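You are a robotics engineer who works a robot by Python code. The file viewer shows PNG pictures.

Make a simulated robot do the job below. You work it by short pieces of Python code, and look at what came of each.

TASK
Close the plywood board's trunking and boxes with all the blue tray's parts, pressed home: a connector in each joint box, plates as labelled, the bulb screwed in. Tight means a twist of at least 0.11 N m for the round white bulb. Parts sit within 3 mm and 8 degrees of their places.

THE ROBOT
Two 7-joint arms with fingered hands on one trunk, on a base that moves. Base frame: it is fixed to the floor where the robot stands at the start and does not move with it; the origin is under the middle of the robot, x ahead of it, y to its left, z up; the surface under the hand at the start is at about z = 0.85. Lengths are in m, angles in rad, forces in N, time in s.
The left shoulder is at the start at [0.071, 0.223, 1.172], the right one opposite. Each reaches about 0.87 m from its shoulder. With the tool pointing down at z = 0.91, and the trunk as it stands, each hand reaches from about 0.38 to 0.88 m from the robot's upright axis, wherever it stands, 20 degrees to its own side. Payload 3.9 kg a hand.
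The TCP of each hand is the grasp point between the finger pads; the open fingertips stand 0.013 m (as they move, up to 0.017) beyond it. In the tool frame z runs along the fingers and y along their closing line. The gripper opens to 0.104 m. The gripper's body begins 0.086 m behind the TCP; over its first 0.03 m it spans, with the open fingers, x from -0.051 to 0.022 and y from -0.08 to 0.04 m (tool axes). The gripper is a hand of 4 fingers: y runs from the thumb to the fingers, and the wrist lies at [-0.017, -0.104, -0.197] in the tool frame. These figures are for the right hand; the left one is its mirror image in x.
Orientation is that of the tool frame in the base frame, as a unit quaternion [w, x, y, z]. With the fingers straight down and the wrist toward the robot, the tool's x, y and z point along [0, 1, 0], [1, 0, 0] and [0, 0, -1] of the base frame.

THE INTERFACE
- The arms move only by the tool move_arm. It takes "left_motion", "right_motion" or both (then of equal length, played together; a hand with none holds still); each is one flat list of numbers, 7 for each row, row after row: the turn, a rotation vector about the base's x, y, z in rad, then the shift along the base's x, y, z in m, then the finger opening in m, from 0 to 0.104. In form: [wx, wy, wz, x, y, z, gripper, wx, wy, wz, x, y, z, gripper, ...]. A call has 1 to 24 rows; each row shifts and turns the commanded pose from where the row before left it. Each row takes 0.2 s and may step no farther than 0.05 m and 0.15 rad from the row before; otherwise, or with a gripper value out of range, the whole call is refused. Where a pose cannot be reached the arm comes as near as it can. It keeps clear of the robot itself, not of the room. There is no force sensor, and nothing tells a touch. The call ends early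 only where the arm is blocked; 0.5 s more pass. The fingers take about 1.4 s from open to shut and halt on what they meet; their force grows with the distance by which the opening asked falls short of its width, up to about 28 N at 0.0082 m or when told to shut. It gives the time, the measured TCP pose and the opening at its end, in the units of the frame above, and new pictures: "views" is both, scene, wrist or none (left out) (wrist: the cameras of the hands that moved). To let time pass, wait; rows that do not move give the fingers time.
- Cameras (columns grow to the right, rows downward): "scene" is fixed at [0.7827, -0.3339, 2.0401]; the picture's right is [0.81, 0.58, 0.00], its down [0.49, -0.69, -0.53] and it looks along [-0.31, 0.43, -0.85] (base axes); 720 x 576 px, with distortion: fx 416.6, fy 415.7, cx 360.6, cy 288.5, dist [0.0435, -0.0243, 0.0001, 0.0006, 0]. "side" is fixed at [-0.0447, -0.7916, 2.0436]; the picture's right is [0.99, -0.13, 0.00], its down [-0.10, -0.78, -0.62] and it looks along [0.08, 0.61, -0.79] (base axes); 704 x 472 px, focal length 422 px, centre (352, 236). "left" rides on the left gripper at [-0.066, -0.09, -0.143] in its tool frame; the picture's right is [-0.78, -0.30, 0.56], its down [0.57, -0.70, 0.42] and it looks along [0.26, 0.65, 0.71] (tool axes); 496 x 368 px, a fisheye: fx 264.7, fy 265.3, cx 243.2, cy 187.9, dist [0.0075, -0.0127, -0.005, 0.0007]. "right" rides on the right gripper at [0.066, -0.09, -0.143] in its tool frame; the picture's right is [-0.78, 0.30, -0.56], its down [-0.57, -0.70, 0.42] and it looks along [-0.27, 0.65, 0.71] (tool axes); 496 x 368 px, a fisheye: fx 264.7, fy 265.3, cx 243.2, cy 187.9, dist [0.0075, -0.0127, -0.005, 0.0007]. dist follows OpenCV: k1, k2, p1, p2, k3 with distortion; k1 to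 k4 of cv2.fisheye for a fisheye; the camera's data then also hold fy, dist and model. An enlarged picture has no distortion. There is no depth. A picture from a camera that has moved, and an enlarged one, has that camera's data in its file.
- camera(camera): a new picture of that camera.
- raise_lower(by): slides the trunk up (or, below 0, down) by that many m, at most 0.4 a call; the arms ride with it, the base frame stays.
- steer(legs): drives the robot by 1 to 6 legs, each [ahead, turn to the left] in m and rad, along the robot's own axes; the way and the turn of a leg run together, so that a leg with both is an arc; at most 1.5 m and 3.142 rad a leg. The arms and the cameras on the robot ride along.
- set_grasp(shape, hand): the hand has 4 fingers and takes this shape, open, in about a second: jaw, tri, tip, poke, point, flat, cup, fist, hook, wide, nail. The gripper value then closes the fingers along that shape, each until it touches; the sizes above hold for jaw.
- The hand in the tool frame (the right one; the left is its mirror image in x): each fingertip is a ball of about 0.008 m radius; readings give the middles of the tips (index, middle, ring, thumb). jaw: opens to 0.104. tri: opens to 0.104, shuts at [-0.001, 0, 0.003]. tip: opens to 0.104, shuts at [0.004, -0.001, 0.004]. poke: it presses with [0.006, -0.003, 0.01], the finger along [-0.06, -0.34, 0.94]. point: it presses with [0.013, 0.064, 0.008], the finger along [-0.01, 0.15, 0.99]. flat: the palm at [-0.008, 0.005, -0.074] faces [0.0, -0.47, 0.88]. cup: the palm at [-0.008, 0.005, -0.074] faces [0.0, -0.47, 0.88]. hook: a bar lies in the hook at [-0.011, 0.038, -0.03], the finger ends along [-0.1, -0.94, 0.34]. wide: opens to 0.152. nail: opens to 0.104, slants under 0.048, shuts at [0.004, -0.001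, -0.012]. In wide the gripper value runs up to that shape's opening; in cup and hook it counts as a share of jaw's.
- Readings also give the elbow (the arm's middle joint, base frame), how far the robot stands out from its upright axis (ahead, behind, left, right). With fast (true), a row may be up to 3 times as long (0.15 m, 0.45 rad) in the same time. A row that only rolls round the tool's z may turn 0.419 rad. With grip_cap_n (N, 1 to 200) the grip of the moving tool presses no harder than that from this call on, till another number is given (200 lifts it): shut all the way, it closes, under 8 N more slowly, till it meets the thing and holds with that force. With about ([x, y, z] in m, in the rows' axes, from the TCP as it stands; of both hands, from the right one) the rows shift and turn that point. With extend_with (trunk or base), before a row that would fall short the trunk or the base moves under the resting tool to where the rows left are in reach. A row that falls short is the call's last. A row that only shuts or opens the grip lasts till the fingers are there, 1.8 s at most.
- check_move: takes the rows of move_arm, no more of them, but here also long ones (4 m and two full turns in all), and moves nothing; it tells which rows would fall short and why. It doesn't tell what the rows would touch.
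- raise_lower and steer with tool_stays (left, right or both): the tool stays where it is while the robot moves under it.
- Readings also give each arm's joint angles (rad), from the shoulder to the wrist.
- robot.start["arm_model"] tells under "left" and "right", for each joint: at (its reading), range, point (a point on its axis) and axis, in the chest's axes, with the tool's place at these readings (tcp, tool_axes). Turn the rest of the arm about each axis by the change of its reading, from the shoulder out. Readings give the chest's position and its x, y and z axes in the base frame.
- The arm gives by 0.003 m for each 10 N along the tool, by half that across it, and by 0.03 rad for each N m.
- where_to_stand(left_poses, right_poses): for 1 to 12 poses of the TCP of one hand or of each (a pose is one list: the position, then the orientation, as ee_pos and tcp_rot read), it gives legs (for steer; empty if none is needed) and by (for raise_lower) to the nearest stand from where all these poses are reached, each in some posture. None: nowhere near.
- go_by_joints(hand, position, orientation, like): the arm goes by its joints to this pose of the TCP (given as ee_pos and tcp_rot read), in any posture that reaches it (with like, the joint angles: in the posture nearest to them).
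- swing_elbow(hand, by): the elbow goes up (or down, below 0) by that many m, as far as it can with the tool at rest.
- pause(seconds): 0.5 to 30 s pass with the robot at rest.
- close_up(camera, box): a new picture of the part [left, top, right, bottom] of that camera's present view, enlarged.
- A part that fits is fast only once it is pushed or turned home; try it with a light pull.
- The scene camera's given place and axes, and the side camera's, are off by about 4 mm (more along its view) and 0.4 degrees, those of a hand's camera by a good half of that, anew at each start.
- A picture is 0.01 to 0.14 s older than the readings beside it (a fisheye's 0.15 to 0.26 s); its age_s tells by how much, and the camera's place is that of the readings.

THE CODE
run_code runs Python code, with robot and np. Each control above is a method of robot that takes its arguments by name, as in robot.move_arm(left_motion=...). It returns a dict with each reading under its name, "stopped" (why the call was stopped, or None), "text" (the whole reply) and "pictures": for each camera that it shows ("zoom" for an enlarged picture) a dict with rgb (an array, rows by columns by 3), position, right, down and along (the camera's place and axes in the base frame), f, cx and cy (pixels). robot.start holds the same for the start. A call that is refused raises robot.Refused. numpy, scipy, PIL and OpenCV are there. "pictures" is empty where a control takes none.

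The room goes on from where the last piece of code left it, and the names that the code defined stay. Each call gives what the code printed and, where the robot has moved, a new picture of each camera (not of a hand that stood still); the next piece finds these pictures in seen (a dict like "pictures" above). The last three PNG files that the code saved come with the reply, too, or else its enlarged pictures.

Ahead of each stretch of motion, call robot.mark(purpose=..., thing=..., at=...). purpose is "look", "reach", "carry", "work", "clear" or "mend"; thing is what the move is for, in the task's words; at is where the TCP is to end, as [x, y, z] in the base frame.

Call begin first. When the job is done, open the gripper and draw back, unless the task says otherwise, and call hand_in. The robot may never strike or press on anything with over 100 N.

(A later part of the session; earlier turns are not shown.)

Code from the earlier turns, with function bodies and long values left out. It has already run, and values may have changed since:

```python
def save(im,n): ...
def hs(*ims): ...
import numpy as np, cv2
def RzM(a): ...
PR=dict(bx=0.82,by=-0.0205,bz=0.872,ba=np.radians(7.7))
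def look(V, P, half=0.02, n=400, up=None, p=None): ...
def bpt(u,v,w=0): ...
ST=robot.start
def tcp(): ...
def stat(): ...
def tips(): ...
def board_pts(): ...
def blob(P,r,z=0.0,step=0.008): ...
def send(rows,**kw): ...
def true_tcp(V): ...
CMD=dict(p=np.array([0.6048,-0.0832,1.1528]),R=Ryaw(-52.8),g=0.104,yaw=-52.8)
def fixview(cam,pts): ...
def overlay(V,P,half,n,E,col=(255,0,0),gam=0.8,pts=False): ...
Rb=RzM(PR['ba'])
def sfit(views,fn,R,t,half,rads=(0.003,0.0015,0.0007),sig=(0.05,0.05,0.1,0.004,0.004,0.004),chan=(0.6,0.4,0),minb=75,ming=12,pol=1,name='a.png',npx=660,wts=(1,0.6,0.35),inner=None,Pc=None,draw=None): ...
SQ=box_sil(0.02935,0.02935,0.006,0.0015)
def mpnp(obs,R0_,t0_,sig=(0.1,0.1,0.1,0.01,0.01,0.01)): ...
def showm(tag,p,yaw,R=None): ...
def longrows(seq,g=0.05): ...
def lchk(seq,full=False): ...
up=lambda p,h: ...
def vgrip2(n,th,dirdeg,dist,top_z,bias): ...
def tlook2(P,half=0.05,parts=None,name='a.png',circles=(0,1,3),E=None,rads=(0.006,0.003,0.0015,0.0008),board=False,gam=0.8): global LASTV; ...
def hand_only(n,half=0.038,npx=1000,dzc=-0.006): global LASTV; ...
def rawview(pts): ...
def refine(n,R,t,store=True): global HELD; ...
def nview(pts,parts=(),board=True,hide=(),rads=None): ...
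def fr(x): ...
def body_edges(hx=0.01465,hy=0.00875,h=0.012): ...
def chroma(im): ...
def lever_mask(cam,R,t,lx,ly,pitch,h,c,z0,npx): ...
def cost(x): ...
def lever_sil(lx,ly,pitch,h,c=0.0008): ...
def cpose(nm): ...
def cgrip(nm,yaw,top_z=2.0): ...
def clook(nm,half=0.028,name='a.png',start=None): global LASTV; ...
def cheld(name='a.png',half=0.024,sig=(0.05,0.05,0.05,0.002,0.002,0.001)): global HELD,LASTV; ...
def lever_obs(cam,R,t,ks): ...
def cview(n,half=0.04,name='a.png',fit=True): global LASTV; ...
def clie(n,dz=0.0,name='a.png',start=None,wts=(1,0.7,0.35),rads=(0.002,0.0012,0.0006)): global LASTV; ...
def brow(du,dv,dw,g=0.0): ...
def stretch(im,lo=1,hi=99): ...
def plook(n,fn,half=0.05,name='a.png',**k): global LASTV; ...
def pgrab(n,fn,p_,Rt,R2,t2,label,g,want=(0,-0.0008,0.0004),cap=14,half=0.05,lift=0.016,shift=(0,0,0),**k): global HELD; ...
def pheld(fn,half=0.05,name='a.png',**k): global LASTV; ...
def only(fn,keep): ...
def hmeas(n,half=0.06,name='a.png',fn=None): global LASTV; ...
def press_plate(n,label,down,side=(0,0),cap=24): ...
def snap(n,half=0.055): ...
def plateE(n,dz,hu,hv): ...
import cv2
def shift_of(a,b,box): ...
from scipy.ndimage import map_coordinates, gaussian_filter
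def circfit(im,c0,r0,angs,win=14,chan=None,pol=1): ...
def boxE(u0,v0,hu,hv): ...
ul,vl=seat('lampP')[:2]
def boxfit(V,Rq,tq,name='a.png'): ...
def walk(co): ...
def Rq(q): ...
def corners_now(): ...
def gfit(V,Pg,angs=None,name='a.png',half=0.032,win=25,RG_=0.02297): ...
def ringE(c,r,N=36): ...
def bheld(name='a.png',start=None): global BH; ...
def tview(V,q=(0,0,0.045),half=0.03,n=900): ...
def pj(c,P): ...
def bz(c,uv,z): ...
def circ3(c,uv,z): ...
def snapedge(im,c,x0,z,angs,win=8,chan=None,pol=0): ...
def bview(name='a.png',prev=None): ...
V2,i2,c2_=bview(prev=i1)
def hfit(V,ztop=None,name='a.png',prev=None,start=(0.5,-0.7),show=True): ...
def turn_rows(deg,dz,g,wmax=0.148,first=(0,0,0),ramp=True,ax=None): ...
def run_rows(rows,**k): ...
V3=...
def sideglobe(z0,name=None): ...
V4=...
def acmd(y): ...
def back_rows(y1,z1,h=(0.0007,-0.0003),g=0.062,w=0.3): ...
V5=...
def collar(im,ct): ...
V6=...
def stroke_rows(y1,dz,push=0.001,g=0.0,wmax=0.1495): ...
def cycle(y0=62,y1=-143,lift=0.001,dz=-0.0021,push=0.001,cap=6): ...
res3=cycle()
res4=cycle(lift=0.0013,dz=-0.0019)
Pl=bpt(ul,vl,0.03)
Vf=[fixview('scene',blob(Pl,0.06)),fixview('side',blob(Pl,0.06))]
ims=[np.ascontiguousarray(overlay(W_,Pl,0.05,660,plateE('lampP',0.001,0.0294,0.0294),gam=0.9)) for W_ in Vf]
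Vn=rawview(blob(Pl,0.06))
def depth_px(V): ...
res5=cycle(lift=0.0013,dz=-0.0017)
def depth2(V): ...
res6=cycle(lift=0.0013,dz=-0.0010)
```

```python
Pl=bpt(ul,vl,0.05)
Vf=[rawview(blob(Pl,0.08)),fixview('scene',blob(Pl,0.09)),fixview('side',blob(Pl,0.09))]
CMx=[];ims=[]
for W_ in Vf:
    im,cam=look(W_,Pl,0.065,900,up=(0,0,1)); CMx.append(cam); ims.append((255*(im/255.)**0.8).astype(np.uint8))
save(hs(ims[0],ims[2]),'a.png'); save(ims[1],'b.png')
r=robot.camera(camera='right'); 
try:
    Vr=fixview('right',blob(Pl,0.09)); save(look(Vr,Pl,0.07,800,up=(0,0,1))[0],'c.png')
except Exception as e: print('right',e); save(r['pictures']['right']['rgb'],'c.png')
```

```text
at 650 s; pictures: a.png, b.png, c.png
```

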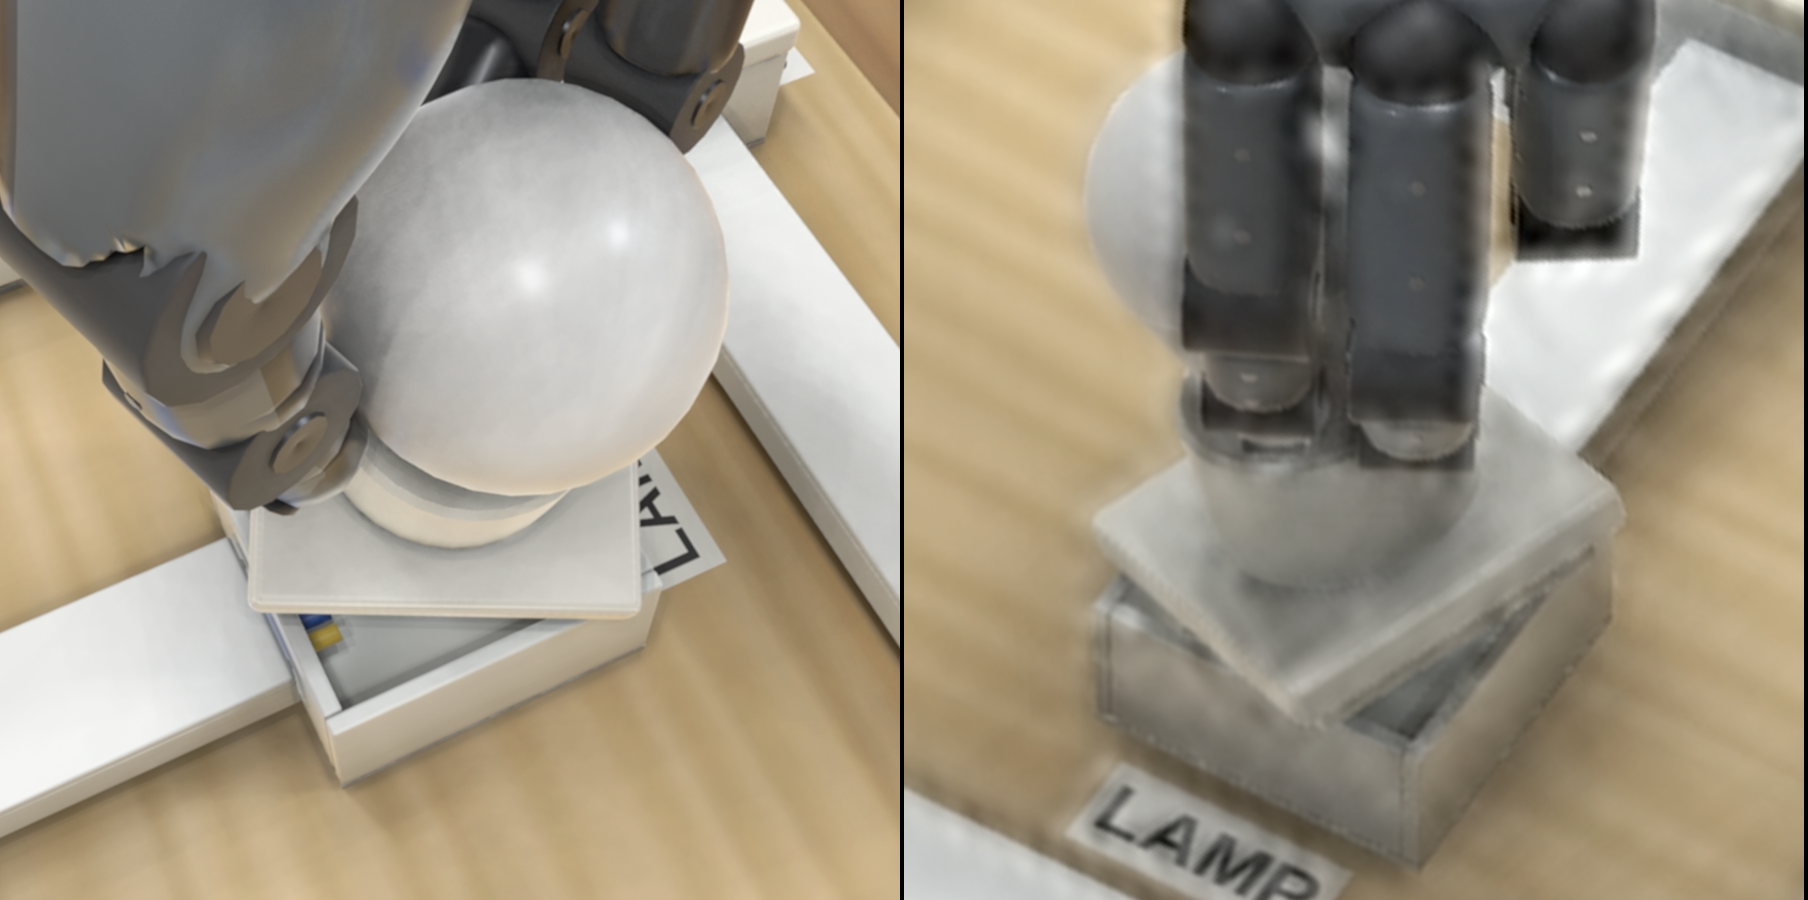

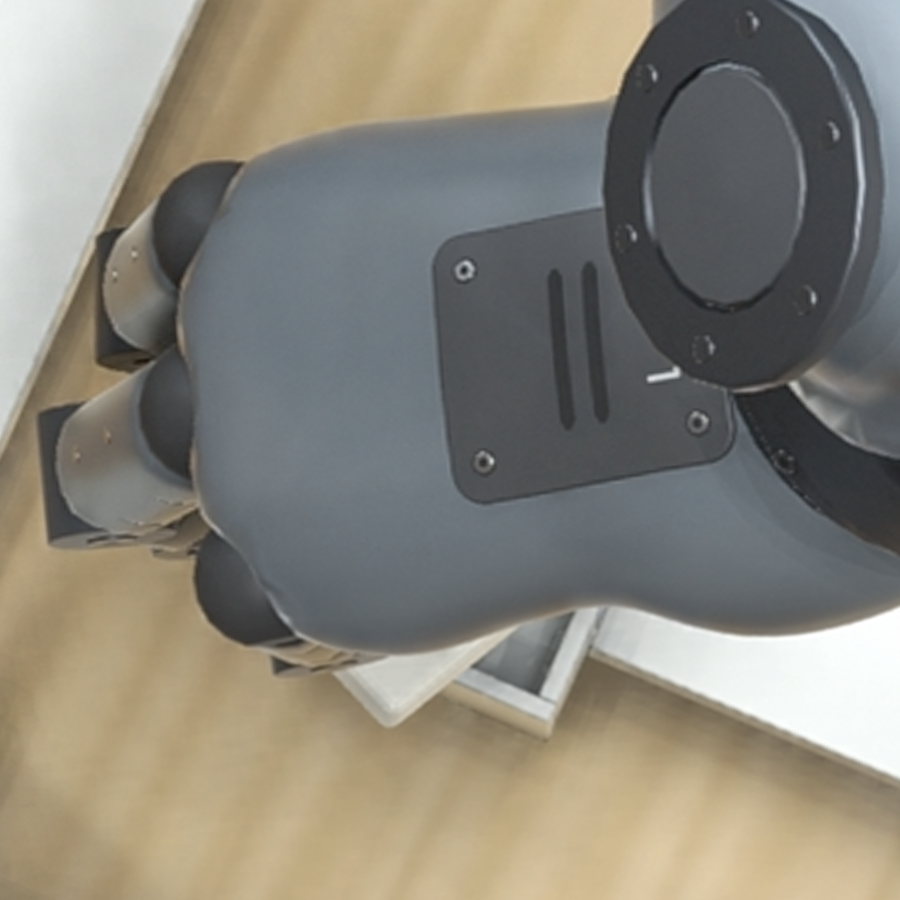

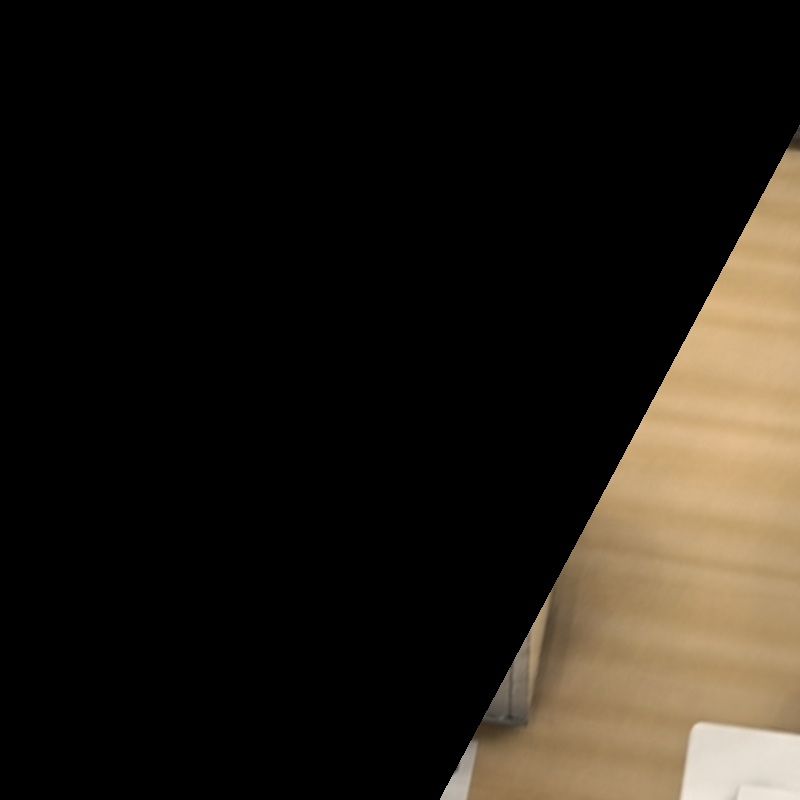

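```python
stat(); tips()
Vr_=nview(np.concatenate([blob(Pl,0.08),board_pts()]),hide=('lampP',),rads=(0.006,0.004,0.003,0.0015,0.0008)); p_,Rt=true_tcp(Vr_)
imh,camh=look(Vr_,Pl,0.065,900,up=(0,0,1))
E=boxE(ul,vl,0.0279,0.0279)
o=np.ascontiguousarray(imh.copy())
for e in E:
    a,b=pj(camh,e[0]),pj(camh,e[1]); cv2.line(o,tuple(int(x) for x in a),tuple(int(x) for x in b),(255,0,0),1)
save(hs(o,ims[2]),'a.png')
```

```text
t 649.8 tcp [ 698.  -195.4  955.7] yaw -142.98 tilt [-0.1   0.05] gap 31.8 q [ 1.17  1.47 -1.31  1.32  2.41 -1.38 -1.61] elbow [0.55 0.1  1.25] chest z 1.203
tips [[-8.7, 24.1, 3.2], [11.3, 21.7, 2.8], [29.3, -6.1, -61.4], [0.4, -27.5, 2.7]]
L226 96 med 0.124 d [ 6.15  2.54 -5.45  3.76 -2.03 -0.28]
L226 seen-cmd [-2.6   3.24 -1.02] rot [ 2.8  8.1 -0.6]
at 650 s; pictures: a.png
```

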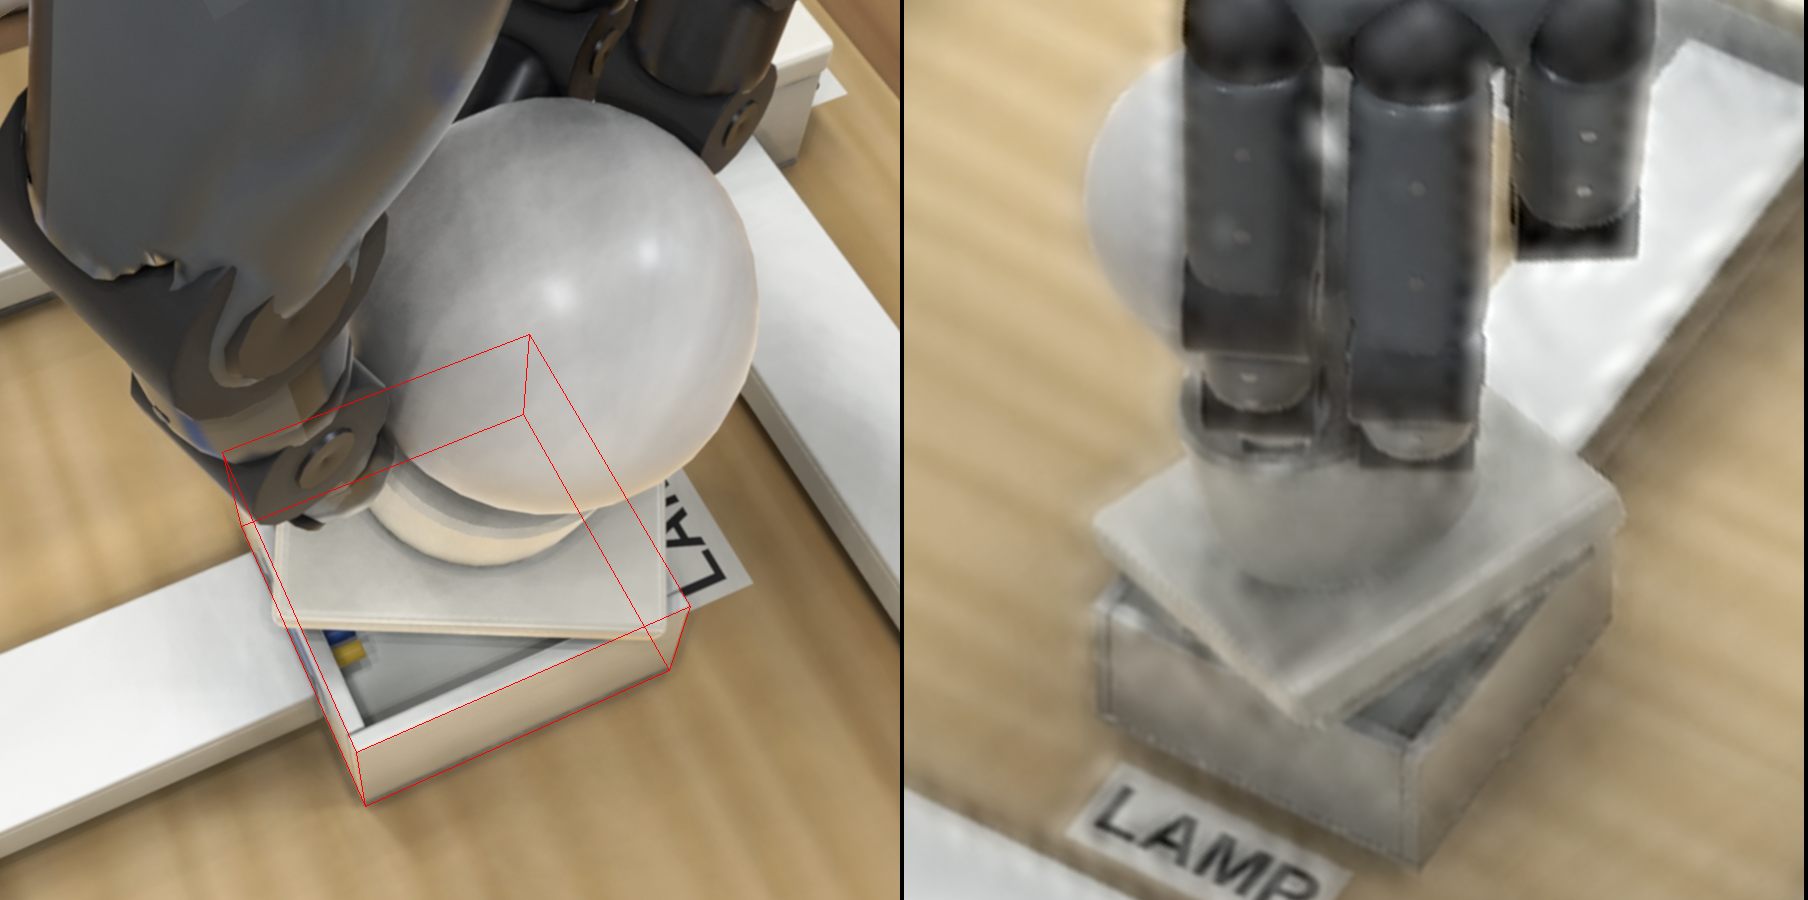

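```python
cg,rg,ptsg,eg=circfit(imh,(555,305),205,np.radians(np.r_[np.arange(-100,130,3)]),win=12,pol=0); print(cg,rg,eg)
cs_,rs_,ptss,es=circfit(ims[2],(344,200),162,np.radians(np.arange(125,235,3)),win=10,pol=0); print(cs_,rs_)
obs=[(camh,1,[((28.6,28.6,-0.5),(277,620)),((-28.6,28.6,-0.5),(661,628)),((0,0,59),tuple(cg))]),
     (CMx[2],0.6,[((-28.6,28.6,-0.5),(193,520)),((-28.6,-28.6,-0.5),(391,695)),((28.6,-28.6,-0.5),(713,493)),((0,0,59),(344,200))]),
     (CMx[1],0.8,[((28.6,-28.6,-0.5),(389,718))])]
R0_=Rb@RzM(np.radians(-22)); t0_=bpt(ul,vl,0.039)
out=mpnp(obs,R0_,t0_,sig=(0.5,0.5,0.5,0.03,0.03,0.03)); RA,tA=out[0],out[1]
def asm(RA,tA):
    e=Rb.T@RA; ax_=RA[:,2]
    print('plate centre off seat (uvw)',np.round(Rb.T@(tA-bpt(ul,vl,0.03184))*1000,1),'axis (uvw)',np.round(Rb.T@ax_,3),'tilt %.1f'%np.degrees(np.arccos(ax_[2])),'yaw to box %.1f'%np.degrees(np.arctan2(e[1,0]-e[0,1],e[0,0]+e[1,1])))
    for nm,c in zip('ABCD',((1,1),(-1,1),(-1,-1),(1,-1))):
        print(' ',nm,'skirt corner',np.round(Rb.T@(tA+RA@np.array([c[0]*0.0245,c[1]*0.0245,-0.013])-bpt(ul,vl,PR['hb']))*1000,1),'plate underside corner',np.round(Rb.T@(tA+RA@np.array([c[0]*0.029,c[1]*0.029,-0.006])-bpt(ul,vl,PR['hb']))*1000,1))
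asm(RA,tA)
G=tA+RA@np.array([0,0,0.059]); print('globe in tool',np.round(Rt.T@(G-p_)*1000,1),'axis in tool',np.round(Rt.T@RA[:,2],3))
d=camh['along']+(cg[0]-450)/camh['f']*camh['right']+(cg[1]-450)/camh['f']*camh['down']; d/=np.linalg.norm(d)
print('globe by size',np.round(Rt.T@(camh['position']+d*0.02297/np.sin(np.arctan(rg/camh['f']))-p_)*1000,1))
Tp=np.array(ST['left_fingertips'])[[0,1,3]]; print('tip distances',np.round(np.linalg.norm(Tp-Rt.T@(G-p_),axis=1)*1000,1))
```

```text
[550.1392 304.9943] 208.6426166446828 0.4762311941956341
[335.799  196.8462] 156.8602304591143
 res mm*w [-0.24, -0.33, 0.77, 0.29, -0.06, -0.03, -0.34, 0.71, 0.06, 0.52, 0.36, 0.01, -0.42, -0.31, 0.11, -0.03] 
 moved [-18.39  -2.1   -2.68] [-5.53 -4.43  6.38] sd [0.28 0.28 0.28] [0.21 0.2  0.28]
plate centre off seat (uvw) [-6.1 -3.7 13.5] axis (uvw) [0.014 0.317 0.948] tilt 18.5 yaw to box -24.7
  A skirt corner [26.2  3.5  2.9] plate underside corner [32.3  7.8  8.8]
  B skirt corner [-18.4  23.1  -2.9] plate underside corner [-20.5  31.    1.8]
  C skirt corner [-38.7 -19.1  11.5] plate underside corner [-44.6 -19.   18.9]
  D skirt corner [  5.8 -38.6  17.3] plate underside corner [  8.2 -42.1  25.8]
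globe in tool [-14.1  -2.4  -8.2] axis in tool [-0.277 -0.163 -0.947]
globe by size [-14.5  -2.9  -8.9]
tip distances [29.4 36.7 31. ]
at 650 s; pictures: none, as the robot has not moved
```

```python
robot.mark(purpose='mend',thing='lamp plate with the bulb, set level on its box',at=[float(x) for x in CMD['p']+Rb@np.array([0,-0.006,-0.003])])
send([brow(0,0,-1.3),brow(0,0,-1.3),brow(0,-2,-0.2),brow(0,-2,0),brow(0,-2,0)]+[brow(0,0,0)]*3); stat(); tips()
SQp=SQ
def aviews():
    V=nview(np.concatenate([blob(Pl,0.08),board_pts()]),hide=('lampP',),rads=(0.006,0.004,0.003,0.0015,0.0008))
    Vs=[V,fixview('scene',blob(Pl,0.08)),fixview('side',blob(Pl,0.08))]; C_=[];I_=[]
    for W_ in Vs:
        im,cam=look(W_,Pl,0.065,900,up=(0,0,1)); C_.append(cam); I_.append((255*(im/255.)**0.8).astype(np.uint8))
    save(hs(I_[0],I_[2]),'a.png'); save(I_[1],'b.png'); return Vs,C_,I_
Vs,C_,I_=aviews()
```

```text
t 651.9 tcp [ 701.8 -199.3  954.1] yaw -142.98 tilt [-0.1   0.05] gap 31.8 q [ 1.17  1.45 -1.3   1.3   2.4  -1.38 -1.61] elbow [0.55 0.09 1.24] chest z 1.203
tips [[-8.7, 24.1, 3.2], [11.4, 21.4, 2.0], [30.2, -5.5, -60.0], [0.9, -25.8, 3.2]]
L227 106 med 0.101 d [ 4.15  2.29 -3.9   3.51 -0.53 -0.95]
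L227 seen-cmd [-0.95  3.4  -1.04] rot [ 2.5  5.6 -0.5]
at 652 s; pictures: scene, left, side, a.png, b.png
```

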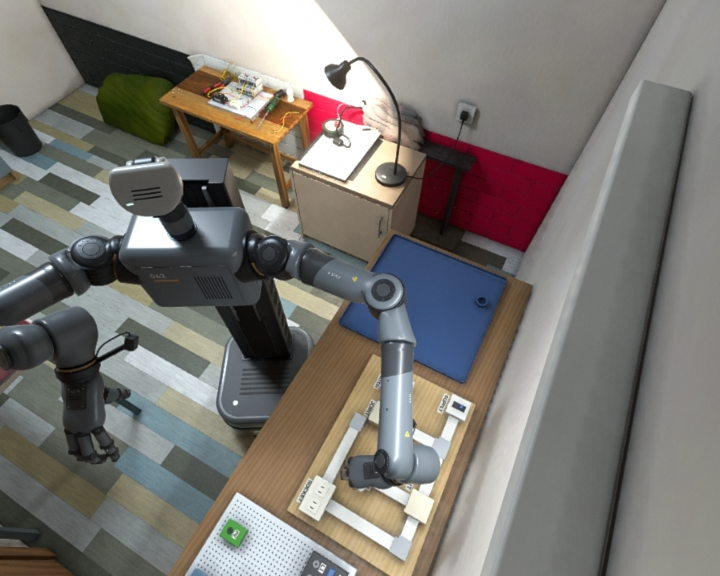

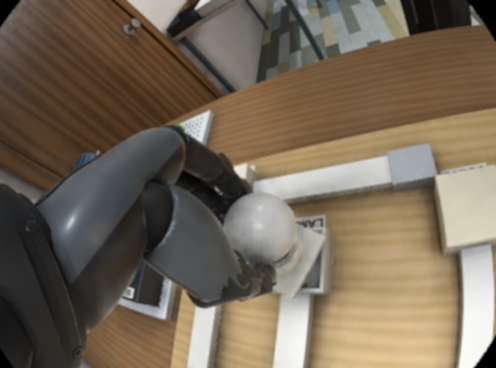

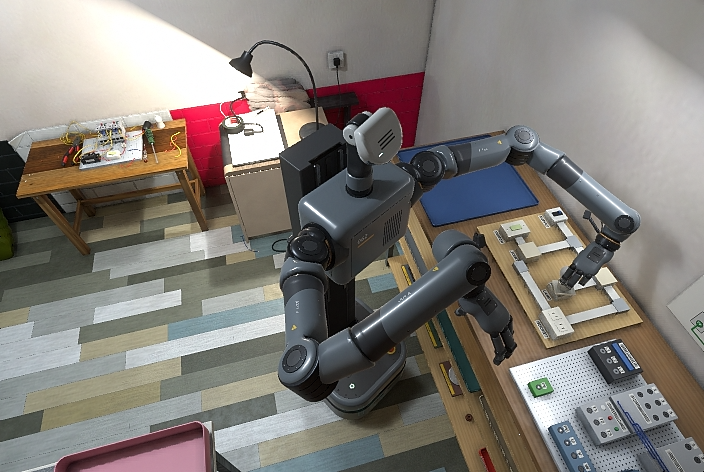

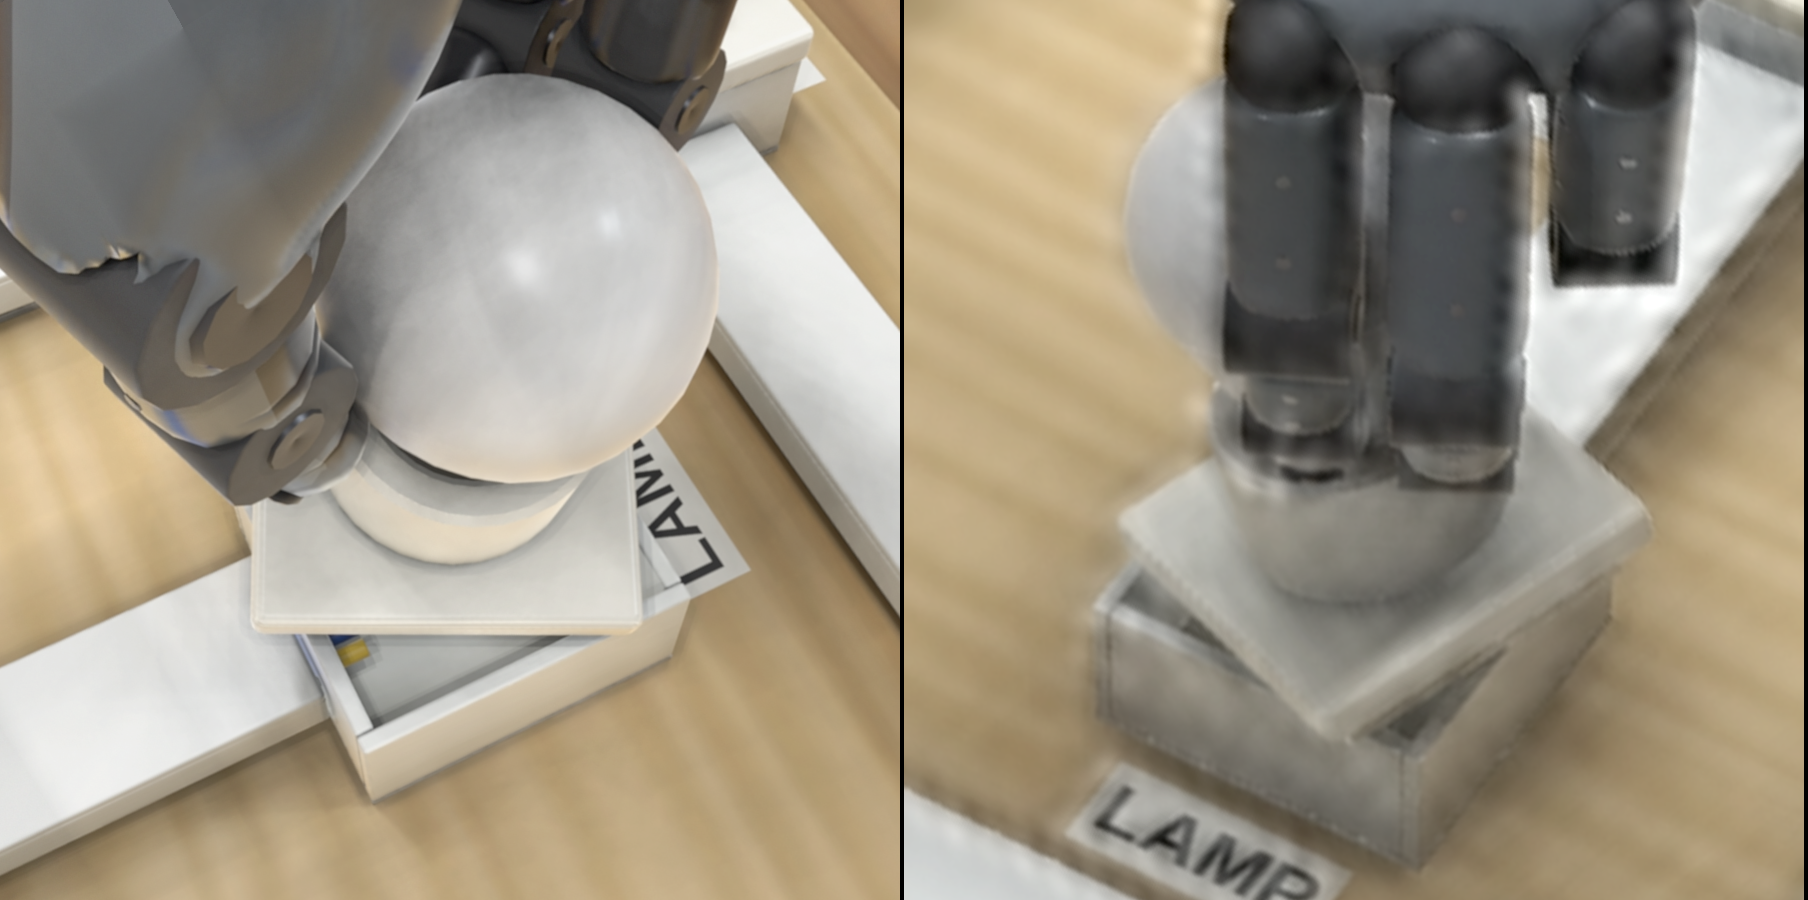

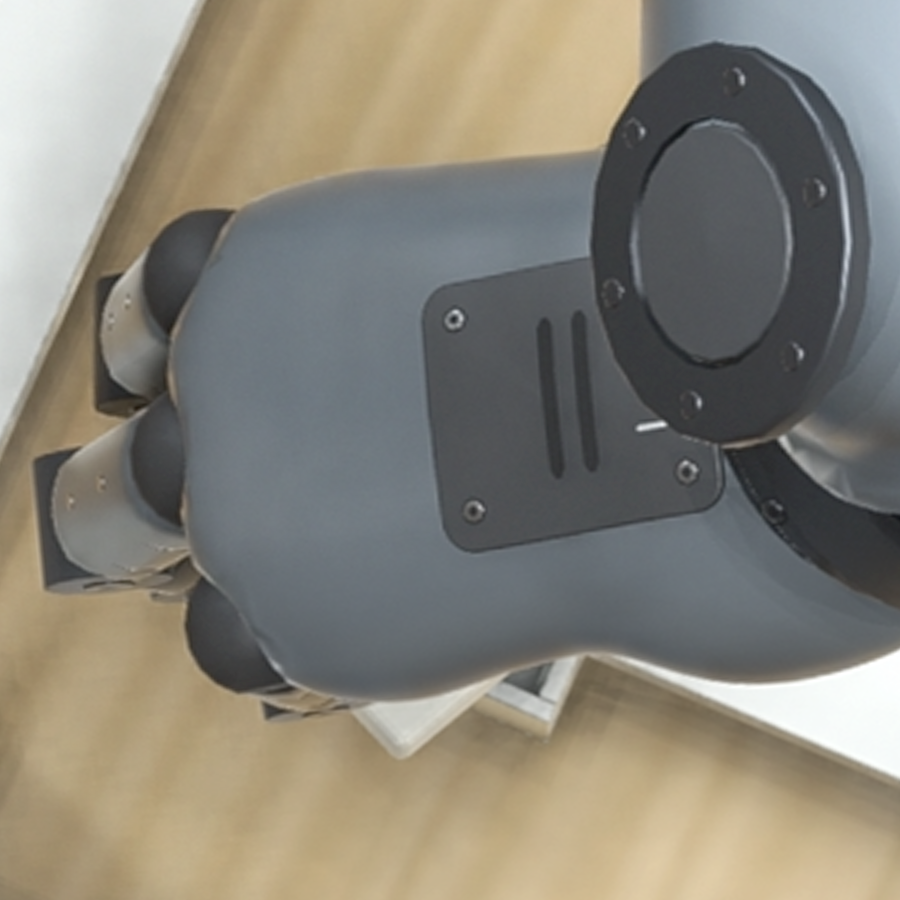

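```python
p_,Rt=true_tcp(Vs[0])
cg,rg,ptsg,eg=circfit(I_[0],(513,278),205,np.radians(np.r_[np.arange(-100,130,3)]),win=12,pol=0); print(cg,rg,eg)
obs=[(C_[0],1,[((28.6,28.6,-0.5),(256,623)),((-28.6,28.6,-0.5),(637,622)),((0,0,59),tuple(cg))]),
     (C_[2],0.6,[((-28.6,28.6,-0.5),(218,518)),((-28.6,-28.6,-0.5),(418,718)),((28.6,-28.6,-0.5),(742,516)),((0,0,59),(381,228))]),
     (C_[1],0.8,[((28.6,-28.6,-0.5),(402,752))])]
out=mpnp(obs,RA,tA,sig=(0.5,0.5,0.5,0.03,0.03,0.03)); RA,tA=out[0],out[1]; asm(RA,tA)
G=tA+RA@np.array([0,0,0.059]); print('globe in tool',np.round(Rt.T@(G-p_)*1000,1),'axis in tool',np.round(Rt.T@RA[:,2],3),'TCP uv',np.round(Rb.T@(p_-bpt(ul,vl,PR['hb']))*1000,1))
print('COM',np.round(Rb.T@(tA+RA@np.array([0,0,0.033])-bpt(ul,vl,PR['hb']))*1000,1))
```

```text
[514.3725 277.6259] 204.43775383109246 0.4290556004291375
 res mm*w [-0.42, -0.01, 0.67, 0.54, 0.05, 0.0, -0.43, 0.33, 0.25, 0.14, 0.42, -0.18, 0.34, -0.72, -0.28, -0.03] 
 moved [ 4.47 -1.51  0.04] [ 3.6  -2.15 -3.36] sd [0.31 0.47 0.39] [0.35 0.22 0.3 ]
plate centre off seat (uvw) [-2.8 -6.3 10.2] axis (uvw) [-0.021  0.246  0.969] tilt 14.3 yaw to box -25.0
  A skirt corner [30.1  2.1  1.3] plate underside corner [35.9  6.   7.7]
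  B skirt corner [-14.3  22.   -4.7] plate underside corner [-16.6  29.6   0.6]
  C skirt corner [-35.1 -21.1   5.8] plate underside corner [-41.2 -21.5  13. ]
  D skirt corner [  9.3 -41.   11.8] plate underside corner [ 11.3 -45.   20.1]
globe in tool [-13.7  -1.7  -8.9] axis in tool [-0.23  -0.099 -0.968] TCP uv [ 1.1 -4.5 64.4]
COM [-3.5  1.9 48.1]
at 652 s; pictures: none, as the robot has not moved
```

```python
robot.mark(purpose='mend',thing='bulb on the loose lamp plate, a new grip',at=[float(x) for x in up(CMD['p'],0.006)])
rows=[brow(0,0,0,0.029),brow(0,0,0,0.0325),brow(0,0,0,0.036),brow(0,0,0,0.0395),brow(0,0,1,0.043),brow(-1,0,1.5,0.047),brow(-1,0,1.5,0.051),brow(-1,0,1.5,0.055),brow(0,0,1.5,0.059)]+[brow(0,0,0,0.059)]*4
send(rows); stat(); tips()
Vs,C_,I_=aviews()
```

```text
t 655.1 tcp [ 696.1 -200.2  961.8] yaw -142.98 tilt [-0.1   0.05] gap 57.4 q [ 1.17  1.47 -1.29  1.33  2.4  -1.38 -1.59] elbow [0.55 0.09 1.25] chest z 1.203
tips [[-9.5, 36.7, 4.1], [11.4, 37.7, 2.7], [30.1, -6.7, -54.0], [0.2, -38.3, 3.5]]
L228 117 med 0.110 d [ 4.06  2.15 -4.56  3.7  -1.37 -0.49]
L228 seen-cmd [-1.92  3.3  -1.12] rot [2.6 5.9 0.1]
at 655 s; pictures: scene, left, side, a.png, b.png
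```

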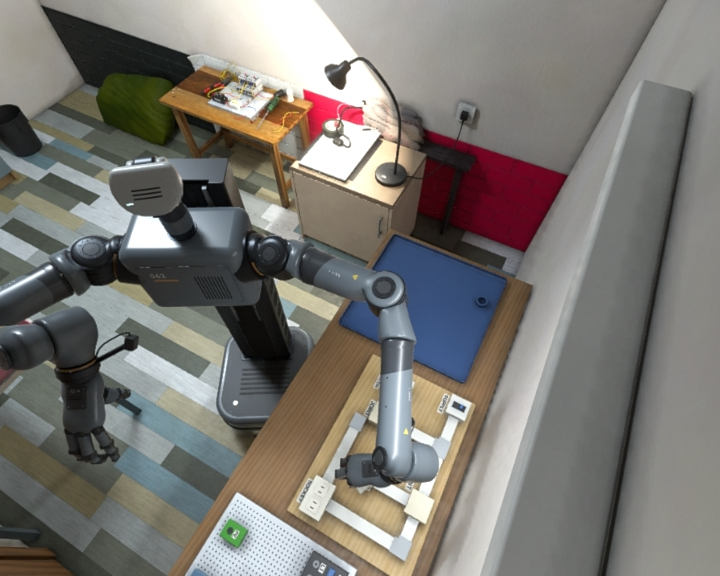

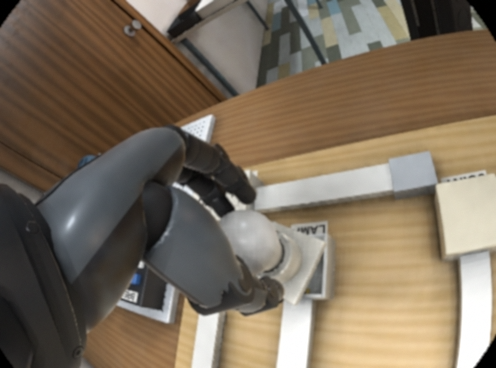

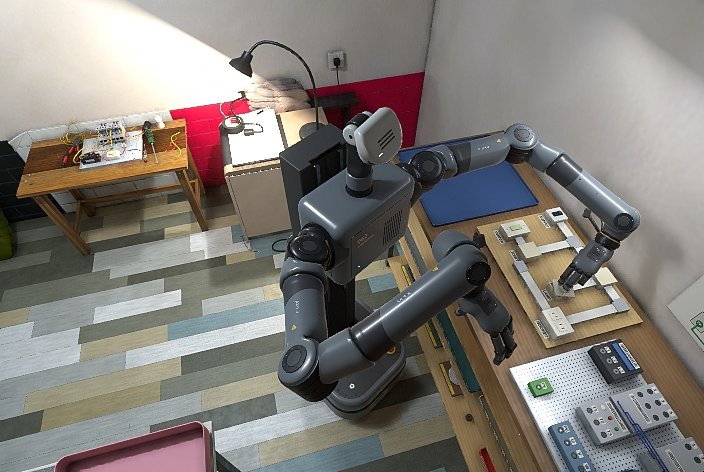

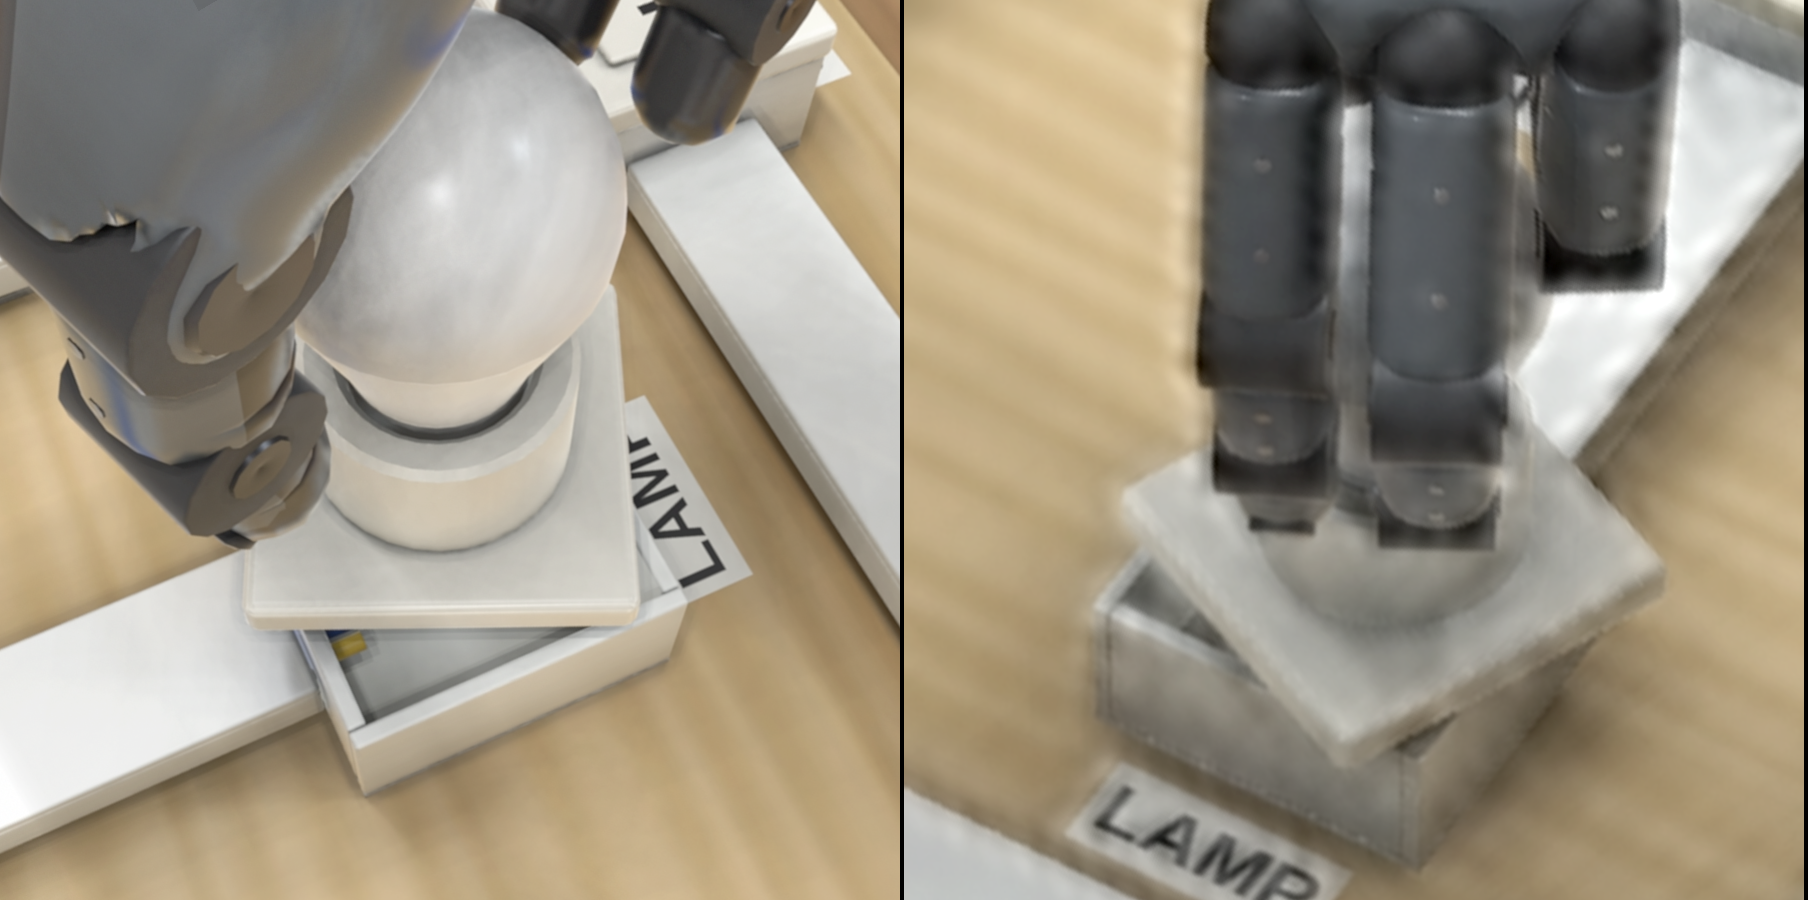

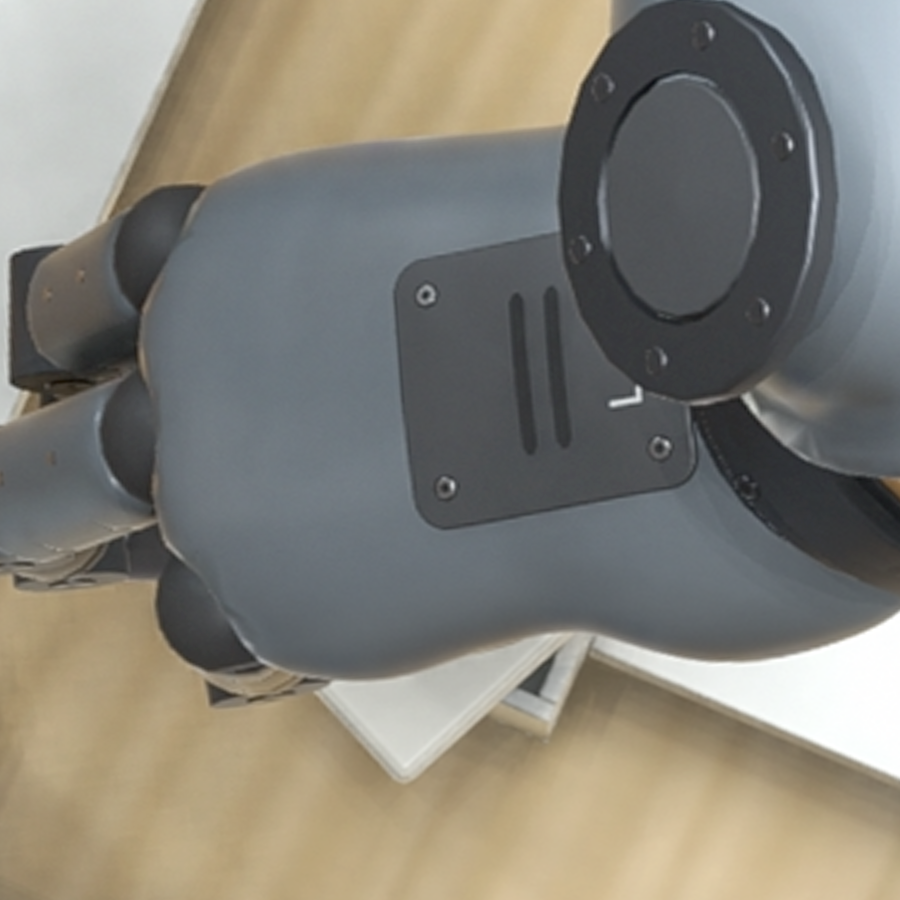

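```python
p_,Rt=true_tcp(Vs[0])
cg,rg,ptsg,eg=circfit(I_[0],(440,195),187,np.radians(np.r_[np.arange(-80,50,3)]),win=12,pol=0); print(cg,rg,eg)
obs=[(C_[0],1,[((28.6,28.6,-0.5),(251,611)),((-28.6,28.6,-0.5),(633,608)),((-28.6,-28.6,-0.5),(610,289)),((0,0,59),tuple(cg))]),
     (C_[2],0.6,[((-28.6,28.6,-0.5),(222,494)),((-28.6,-28.6,-0.5),(438,748)),((28.6,-28.6,-0.5),(756,574))]),
     (C_[1],0.8,[((28.6,-28.6,-0.5),(402,775))])]
out=mpnp(obs,Rb@RzM(np.radians(-25)),tA,sig=(0.5,0.5,0.5,0.03,0.03,0.03)); RA,tA=out[0],out[1]; asm(RA,tA)
G=tA+RA@np.array([0,0,0.059]); print('globe in tool',np.round(Rt.T@(G-p_)*1000,1),'axis in tool',np.round(Rt.T@RA[:,2],3),'TCP uv',np.round(Rb.T@(p_-bpt(ul,vl,PR['hb']))*1000,1))
RA2,tA2=sfit(Vs,SQ,RA,tA,0.055,rads=(0.0015,0.001,0.0007),sig=(0.01,0.01,0.02,0.001,0.001,0.001),name='c.png',wts=(1,0.6,0.35),pol=0,inner=lambda c:c.min()>75); asm(RA2,tA2)
```

```text
[428.7331 197.7563] 198.02351749485808 0.40611361516943134
 res mm*w [-1.62, 0.49, 0.22, 0.44, 0.25, -0.44, 0.07, -0.03, -0.18, -0.12, 0.3, 0.03, 1.09, 0.16, 0.01, 1.25] 
 moved [0.51 0.3  0.56] [ 1.45 -1.9  -3.65] sd [0.34 0.23 0.26] [0.19 0.23 0.26]
plate centre off seat (uvw) [-1.6 -8.3  6.5] axis (uvw) [ 0.004 -0.01   1.   ] tilt 0.6 yaw to box -24.4
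  A skirt corner [30.8  4.  -0.5] plate underside corner [36.8  6.1  6.5]
  B skirt corner [-13.8  24.2  -0.1] plate underside corner [-16.   30.1   6.9]
  C skirt corner [-34.1 -20.4  -0.5] plate underside corner [-40.  -22.7   6.5]
  D skirt corner [ 10.5 -40.7  -0.8] plate underside corner [ 12.8 -46.7   6.1]
globe in tool [ 4.6  0.9 -0.2] axis in tool [ 0.005  0.004 -1.   ] TCP uv [-2.8 -4.5 71.3]
 sfit [[(0, 6, 0.27), (1, 37, 0.12), (2, 42, 0.03)], [(0, 18, 0.41), (1, 1, -0.34), (3, 21, 0.17)], [(0, 29, 0.25), (1, 41, -0.16), (2, 10, -0.11), (3, 36, 0.15)]] 
   moved deg [ 0.3  -0.94  0.64] mm [-0.23  0.22  0.5 ] sd [0.26 0.24 0.1 ] [0.05 0.05 0.09]
plate centre off seat (uvw) [-1.8 -8.1  7. ] axis (uvw) [-0.013 -0.013  1.   ] tilt 1.0 yaw to box -23.8
  A skirt corner [30.7  4.6  0.6] plate underside corner [36.5  6.8  7.7]
  B skirt corner [-14.2  24.4   0.3] plate underside corner [-16.6  30.2   7.3]
  C skirt corner [-33.9 -20.5  -0.6] plate underside corner [-40.  -22.8   6.3]
  D skirt corner [ 10.9 -40.2  -0.2] plate underside corner [ 13.1 -46.2   6.7]
at 655 s; pictures: c.png
```

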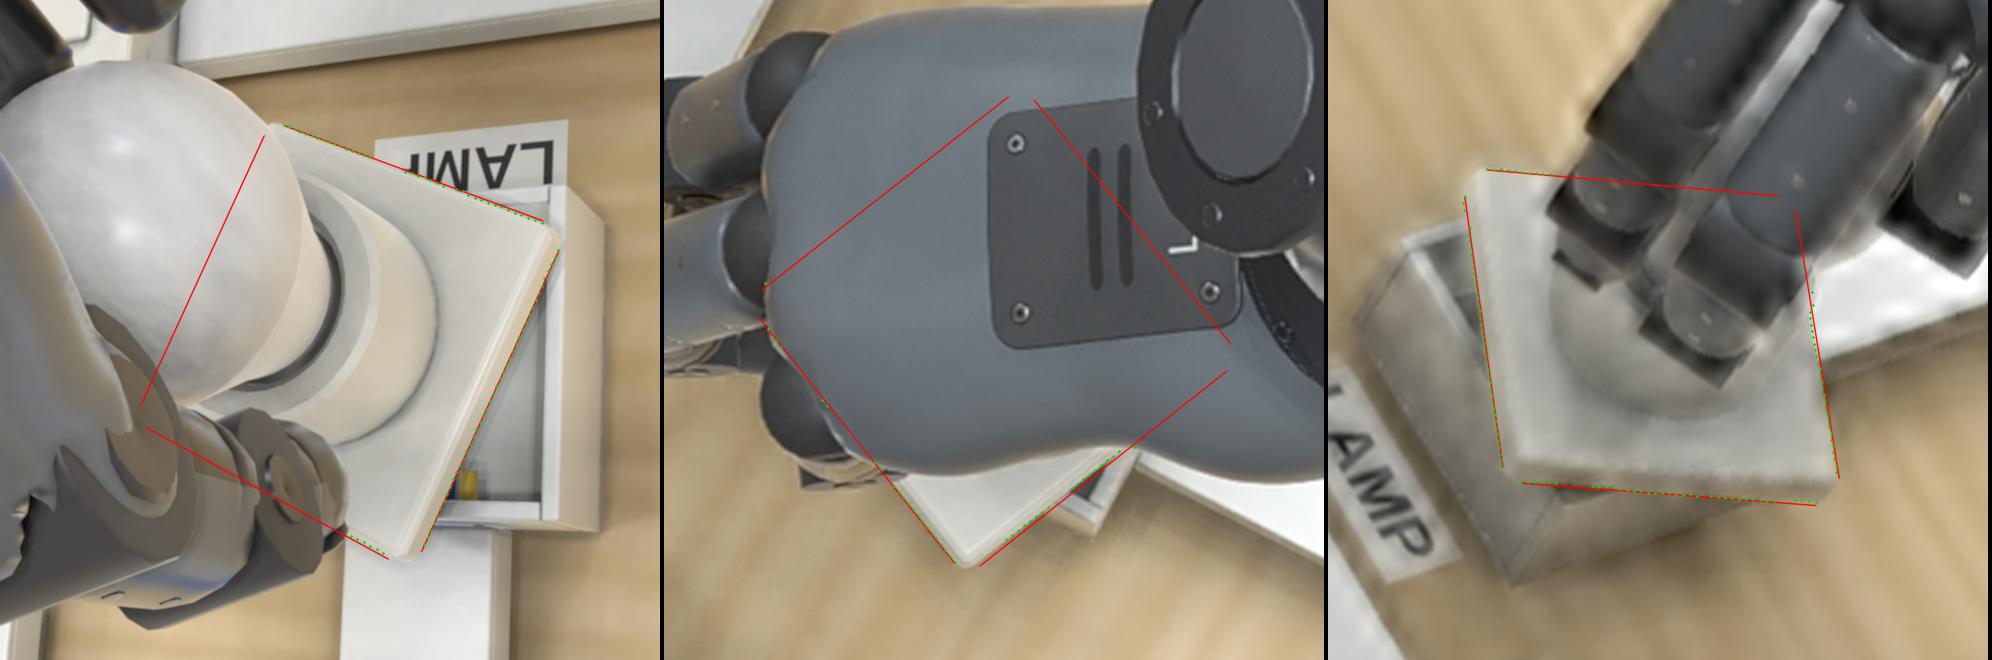

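```python
Gm=Rt.T@((tA+tA2)/2+np.array([0,0,0.059])-p_); print(Gm)
d=Rt@(Gm-np.array([0.0006,-0.0004,0.0045]))
robot.mark(purpose='mend',thing='bulb on the loose lamp plate, a new grip',at=[float(x) for x in CMD['p']+d])
send([[0,0,0,*[float(x) for x in d/2],0.059]]*2+[[0,0,0,0,0,0,0.052]]+[[0,0,0,0,0,0,0.0]]*5,grip_cap_n=6); stat(); tips()
Va,ia,ca=bview(prev=tview(res6[0],(0,0,0.03),0.04,900)[0]); print(depth_px(res6[0]),depth_px(Va))
ax,gl,_=hfit(Va,ztop=tcp()[2]-0.9197-0.0058,show=False)
```

```text
[ 0.0038  0.0009 -0.0005]
t 658.1 tcp [ 697.6 -204.2  965.1] yaw -142.98 tilt [-0.1   0.05] gap 38.3 q [ 1.18  1.46 -1.29  1.31  2.4  -1.39 -1.58] elbow [0.55 0.09 1.24] chest z 1.203
tips [[-9.5, 26.8, 3.4], [11.3, 27.0, 3.8], [29.8, -6.9, -60.8], [0.9, -28.0, 2.6]]
(np.float64(595.4), np.float64(621.6), np.float64(26.2)) (np.float64(605.2), np.float64(629.3), np.float64(24.1))
  holder axis in tool [0.99 1.39] 28 res 0.04  globe [0.72 1.18 5.14]  globe above holder top 34.46
at 658 s; pictures: scene, left, side, a.png
```

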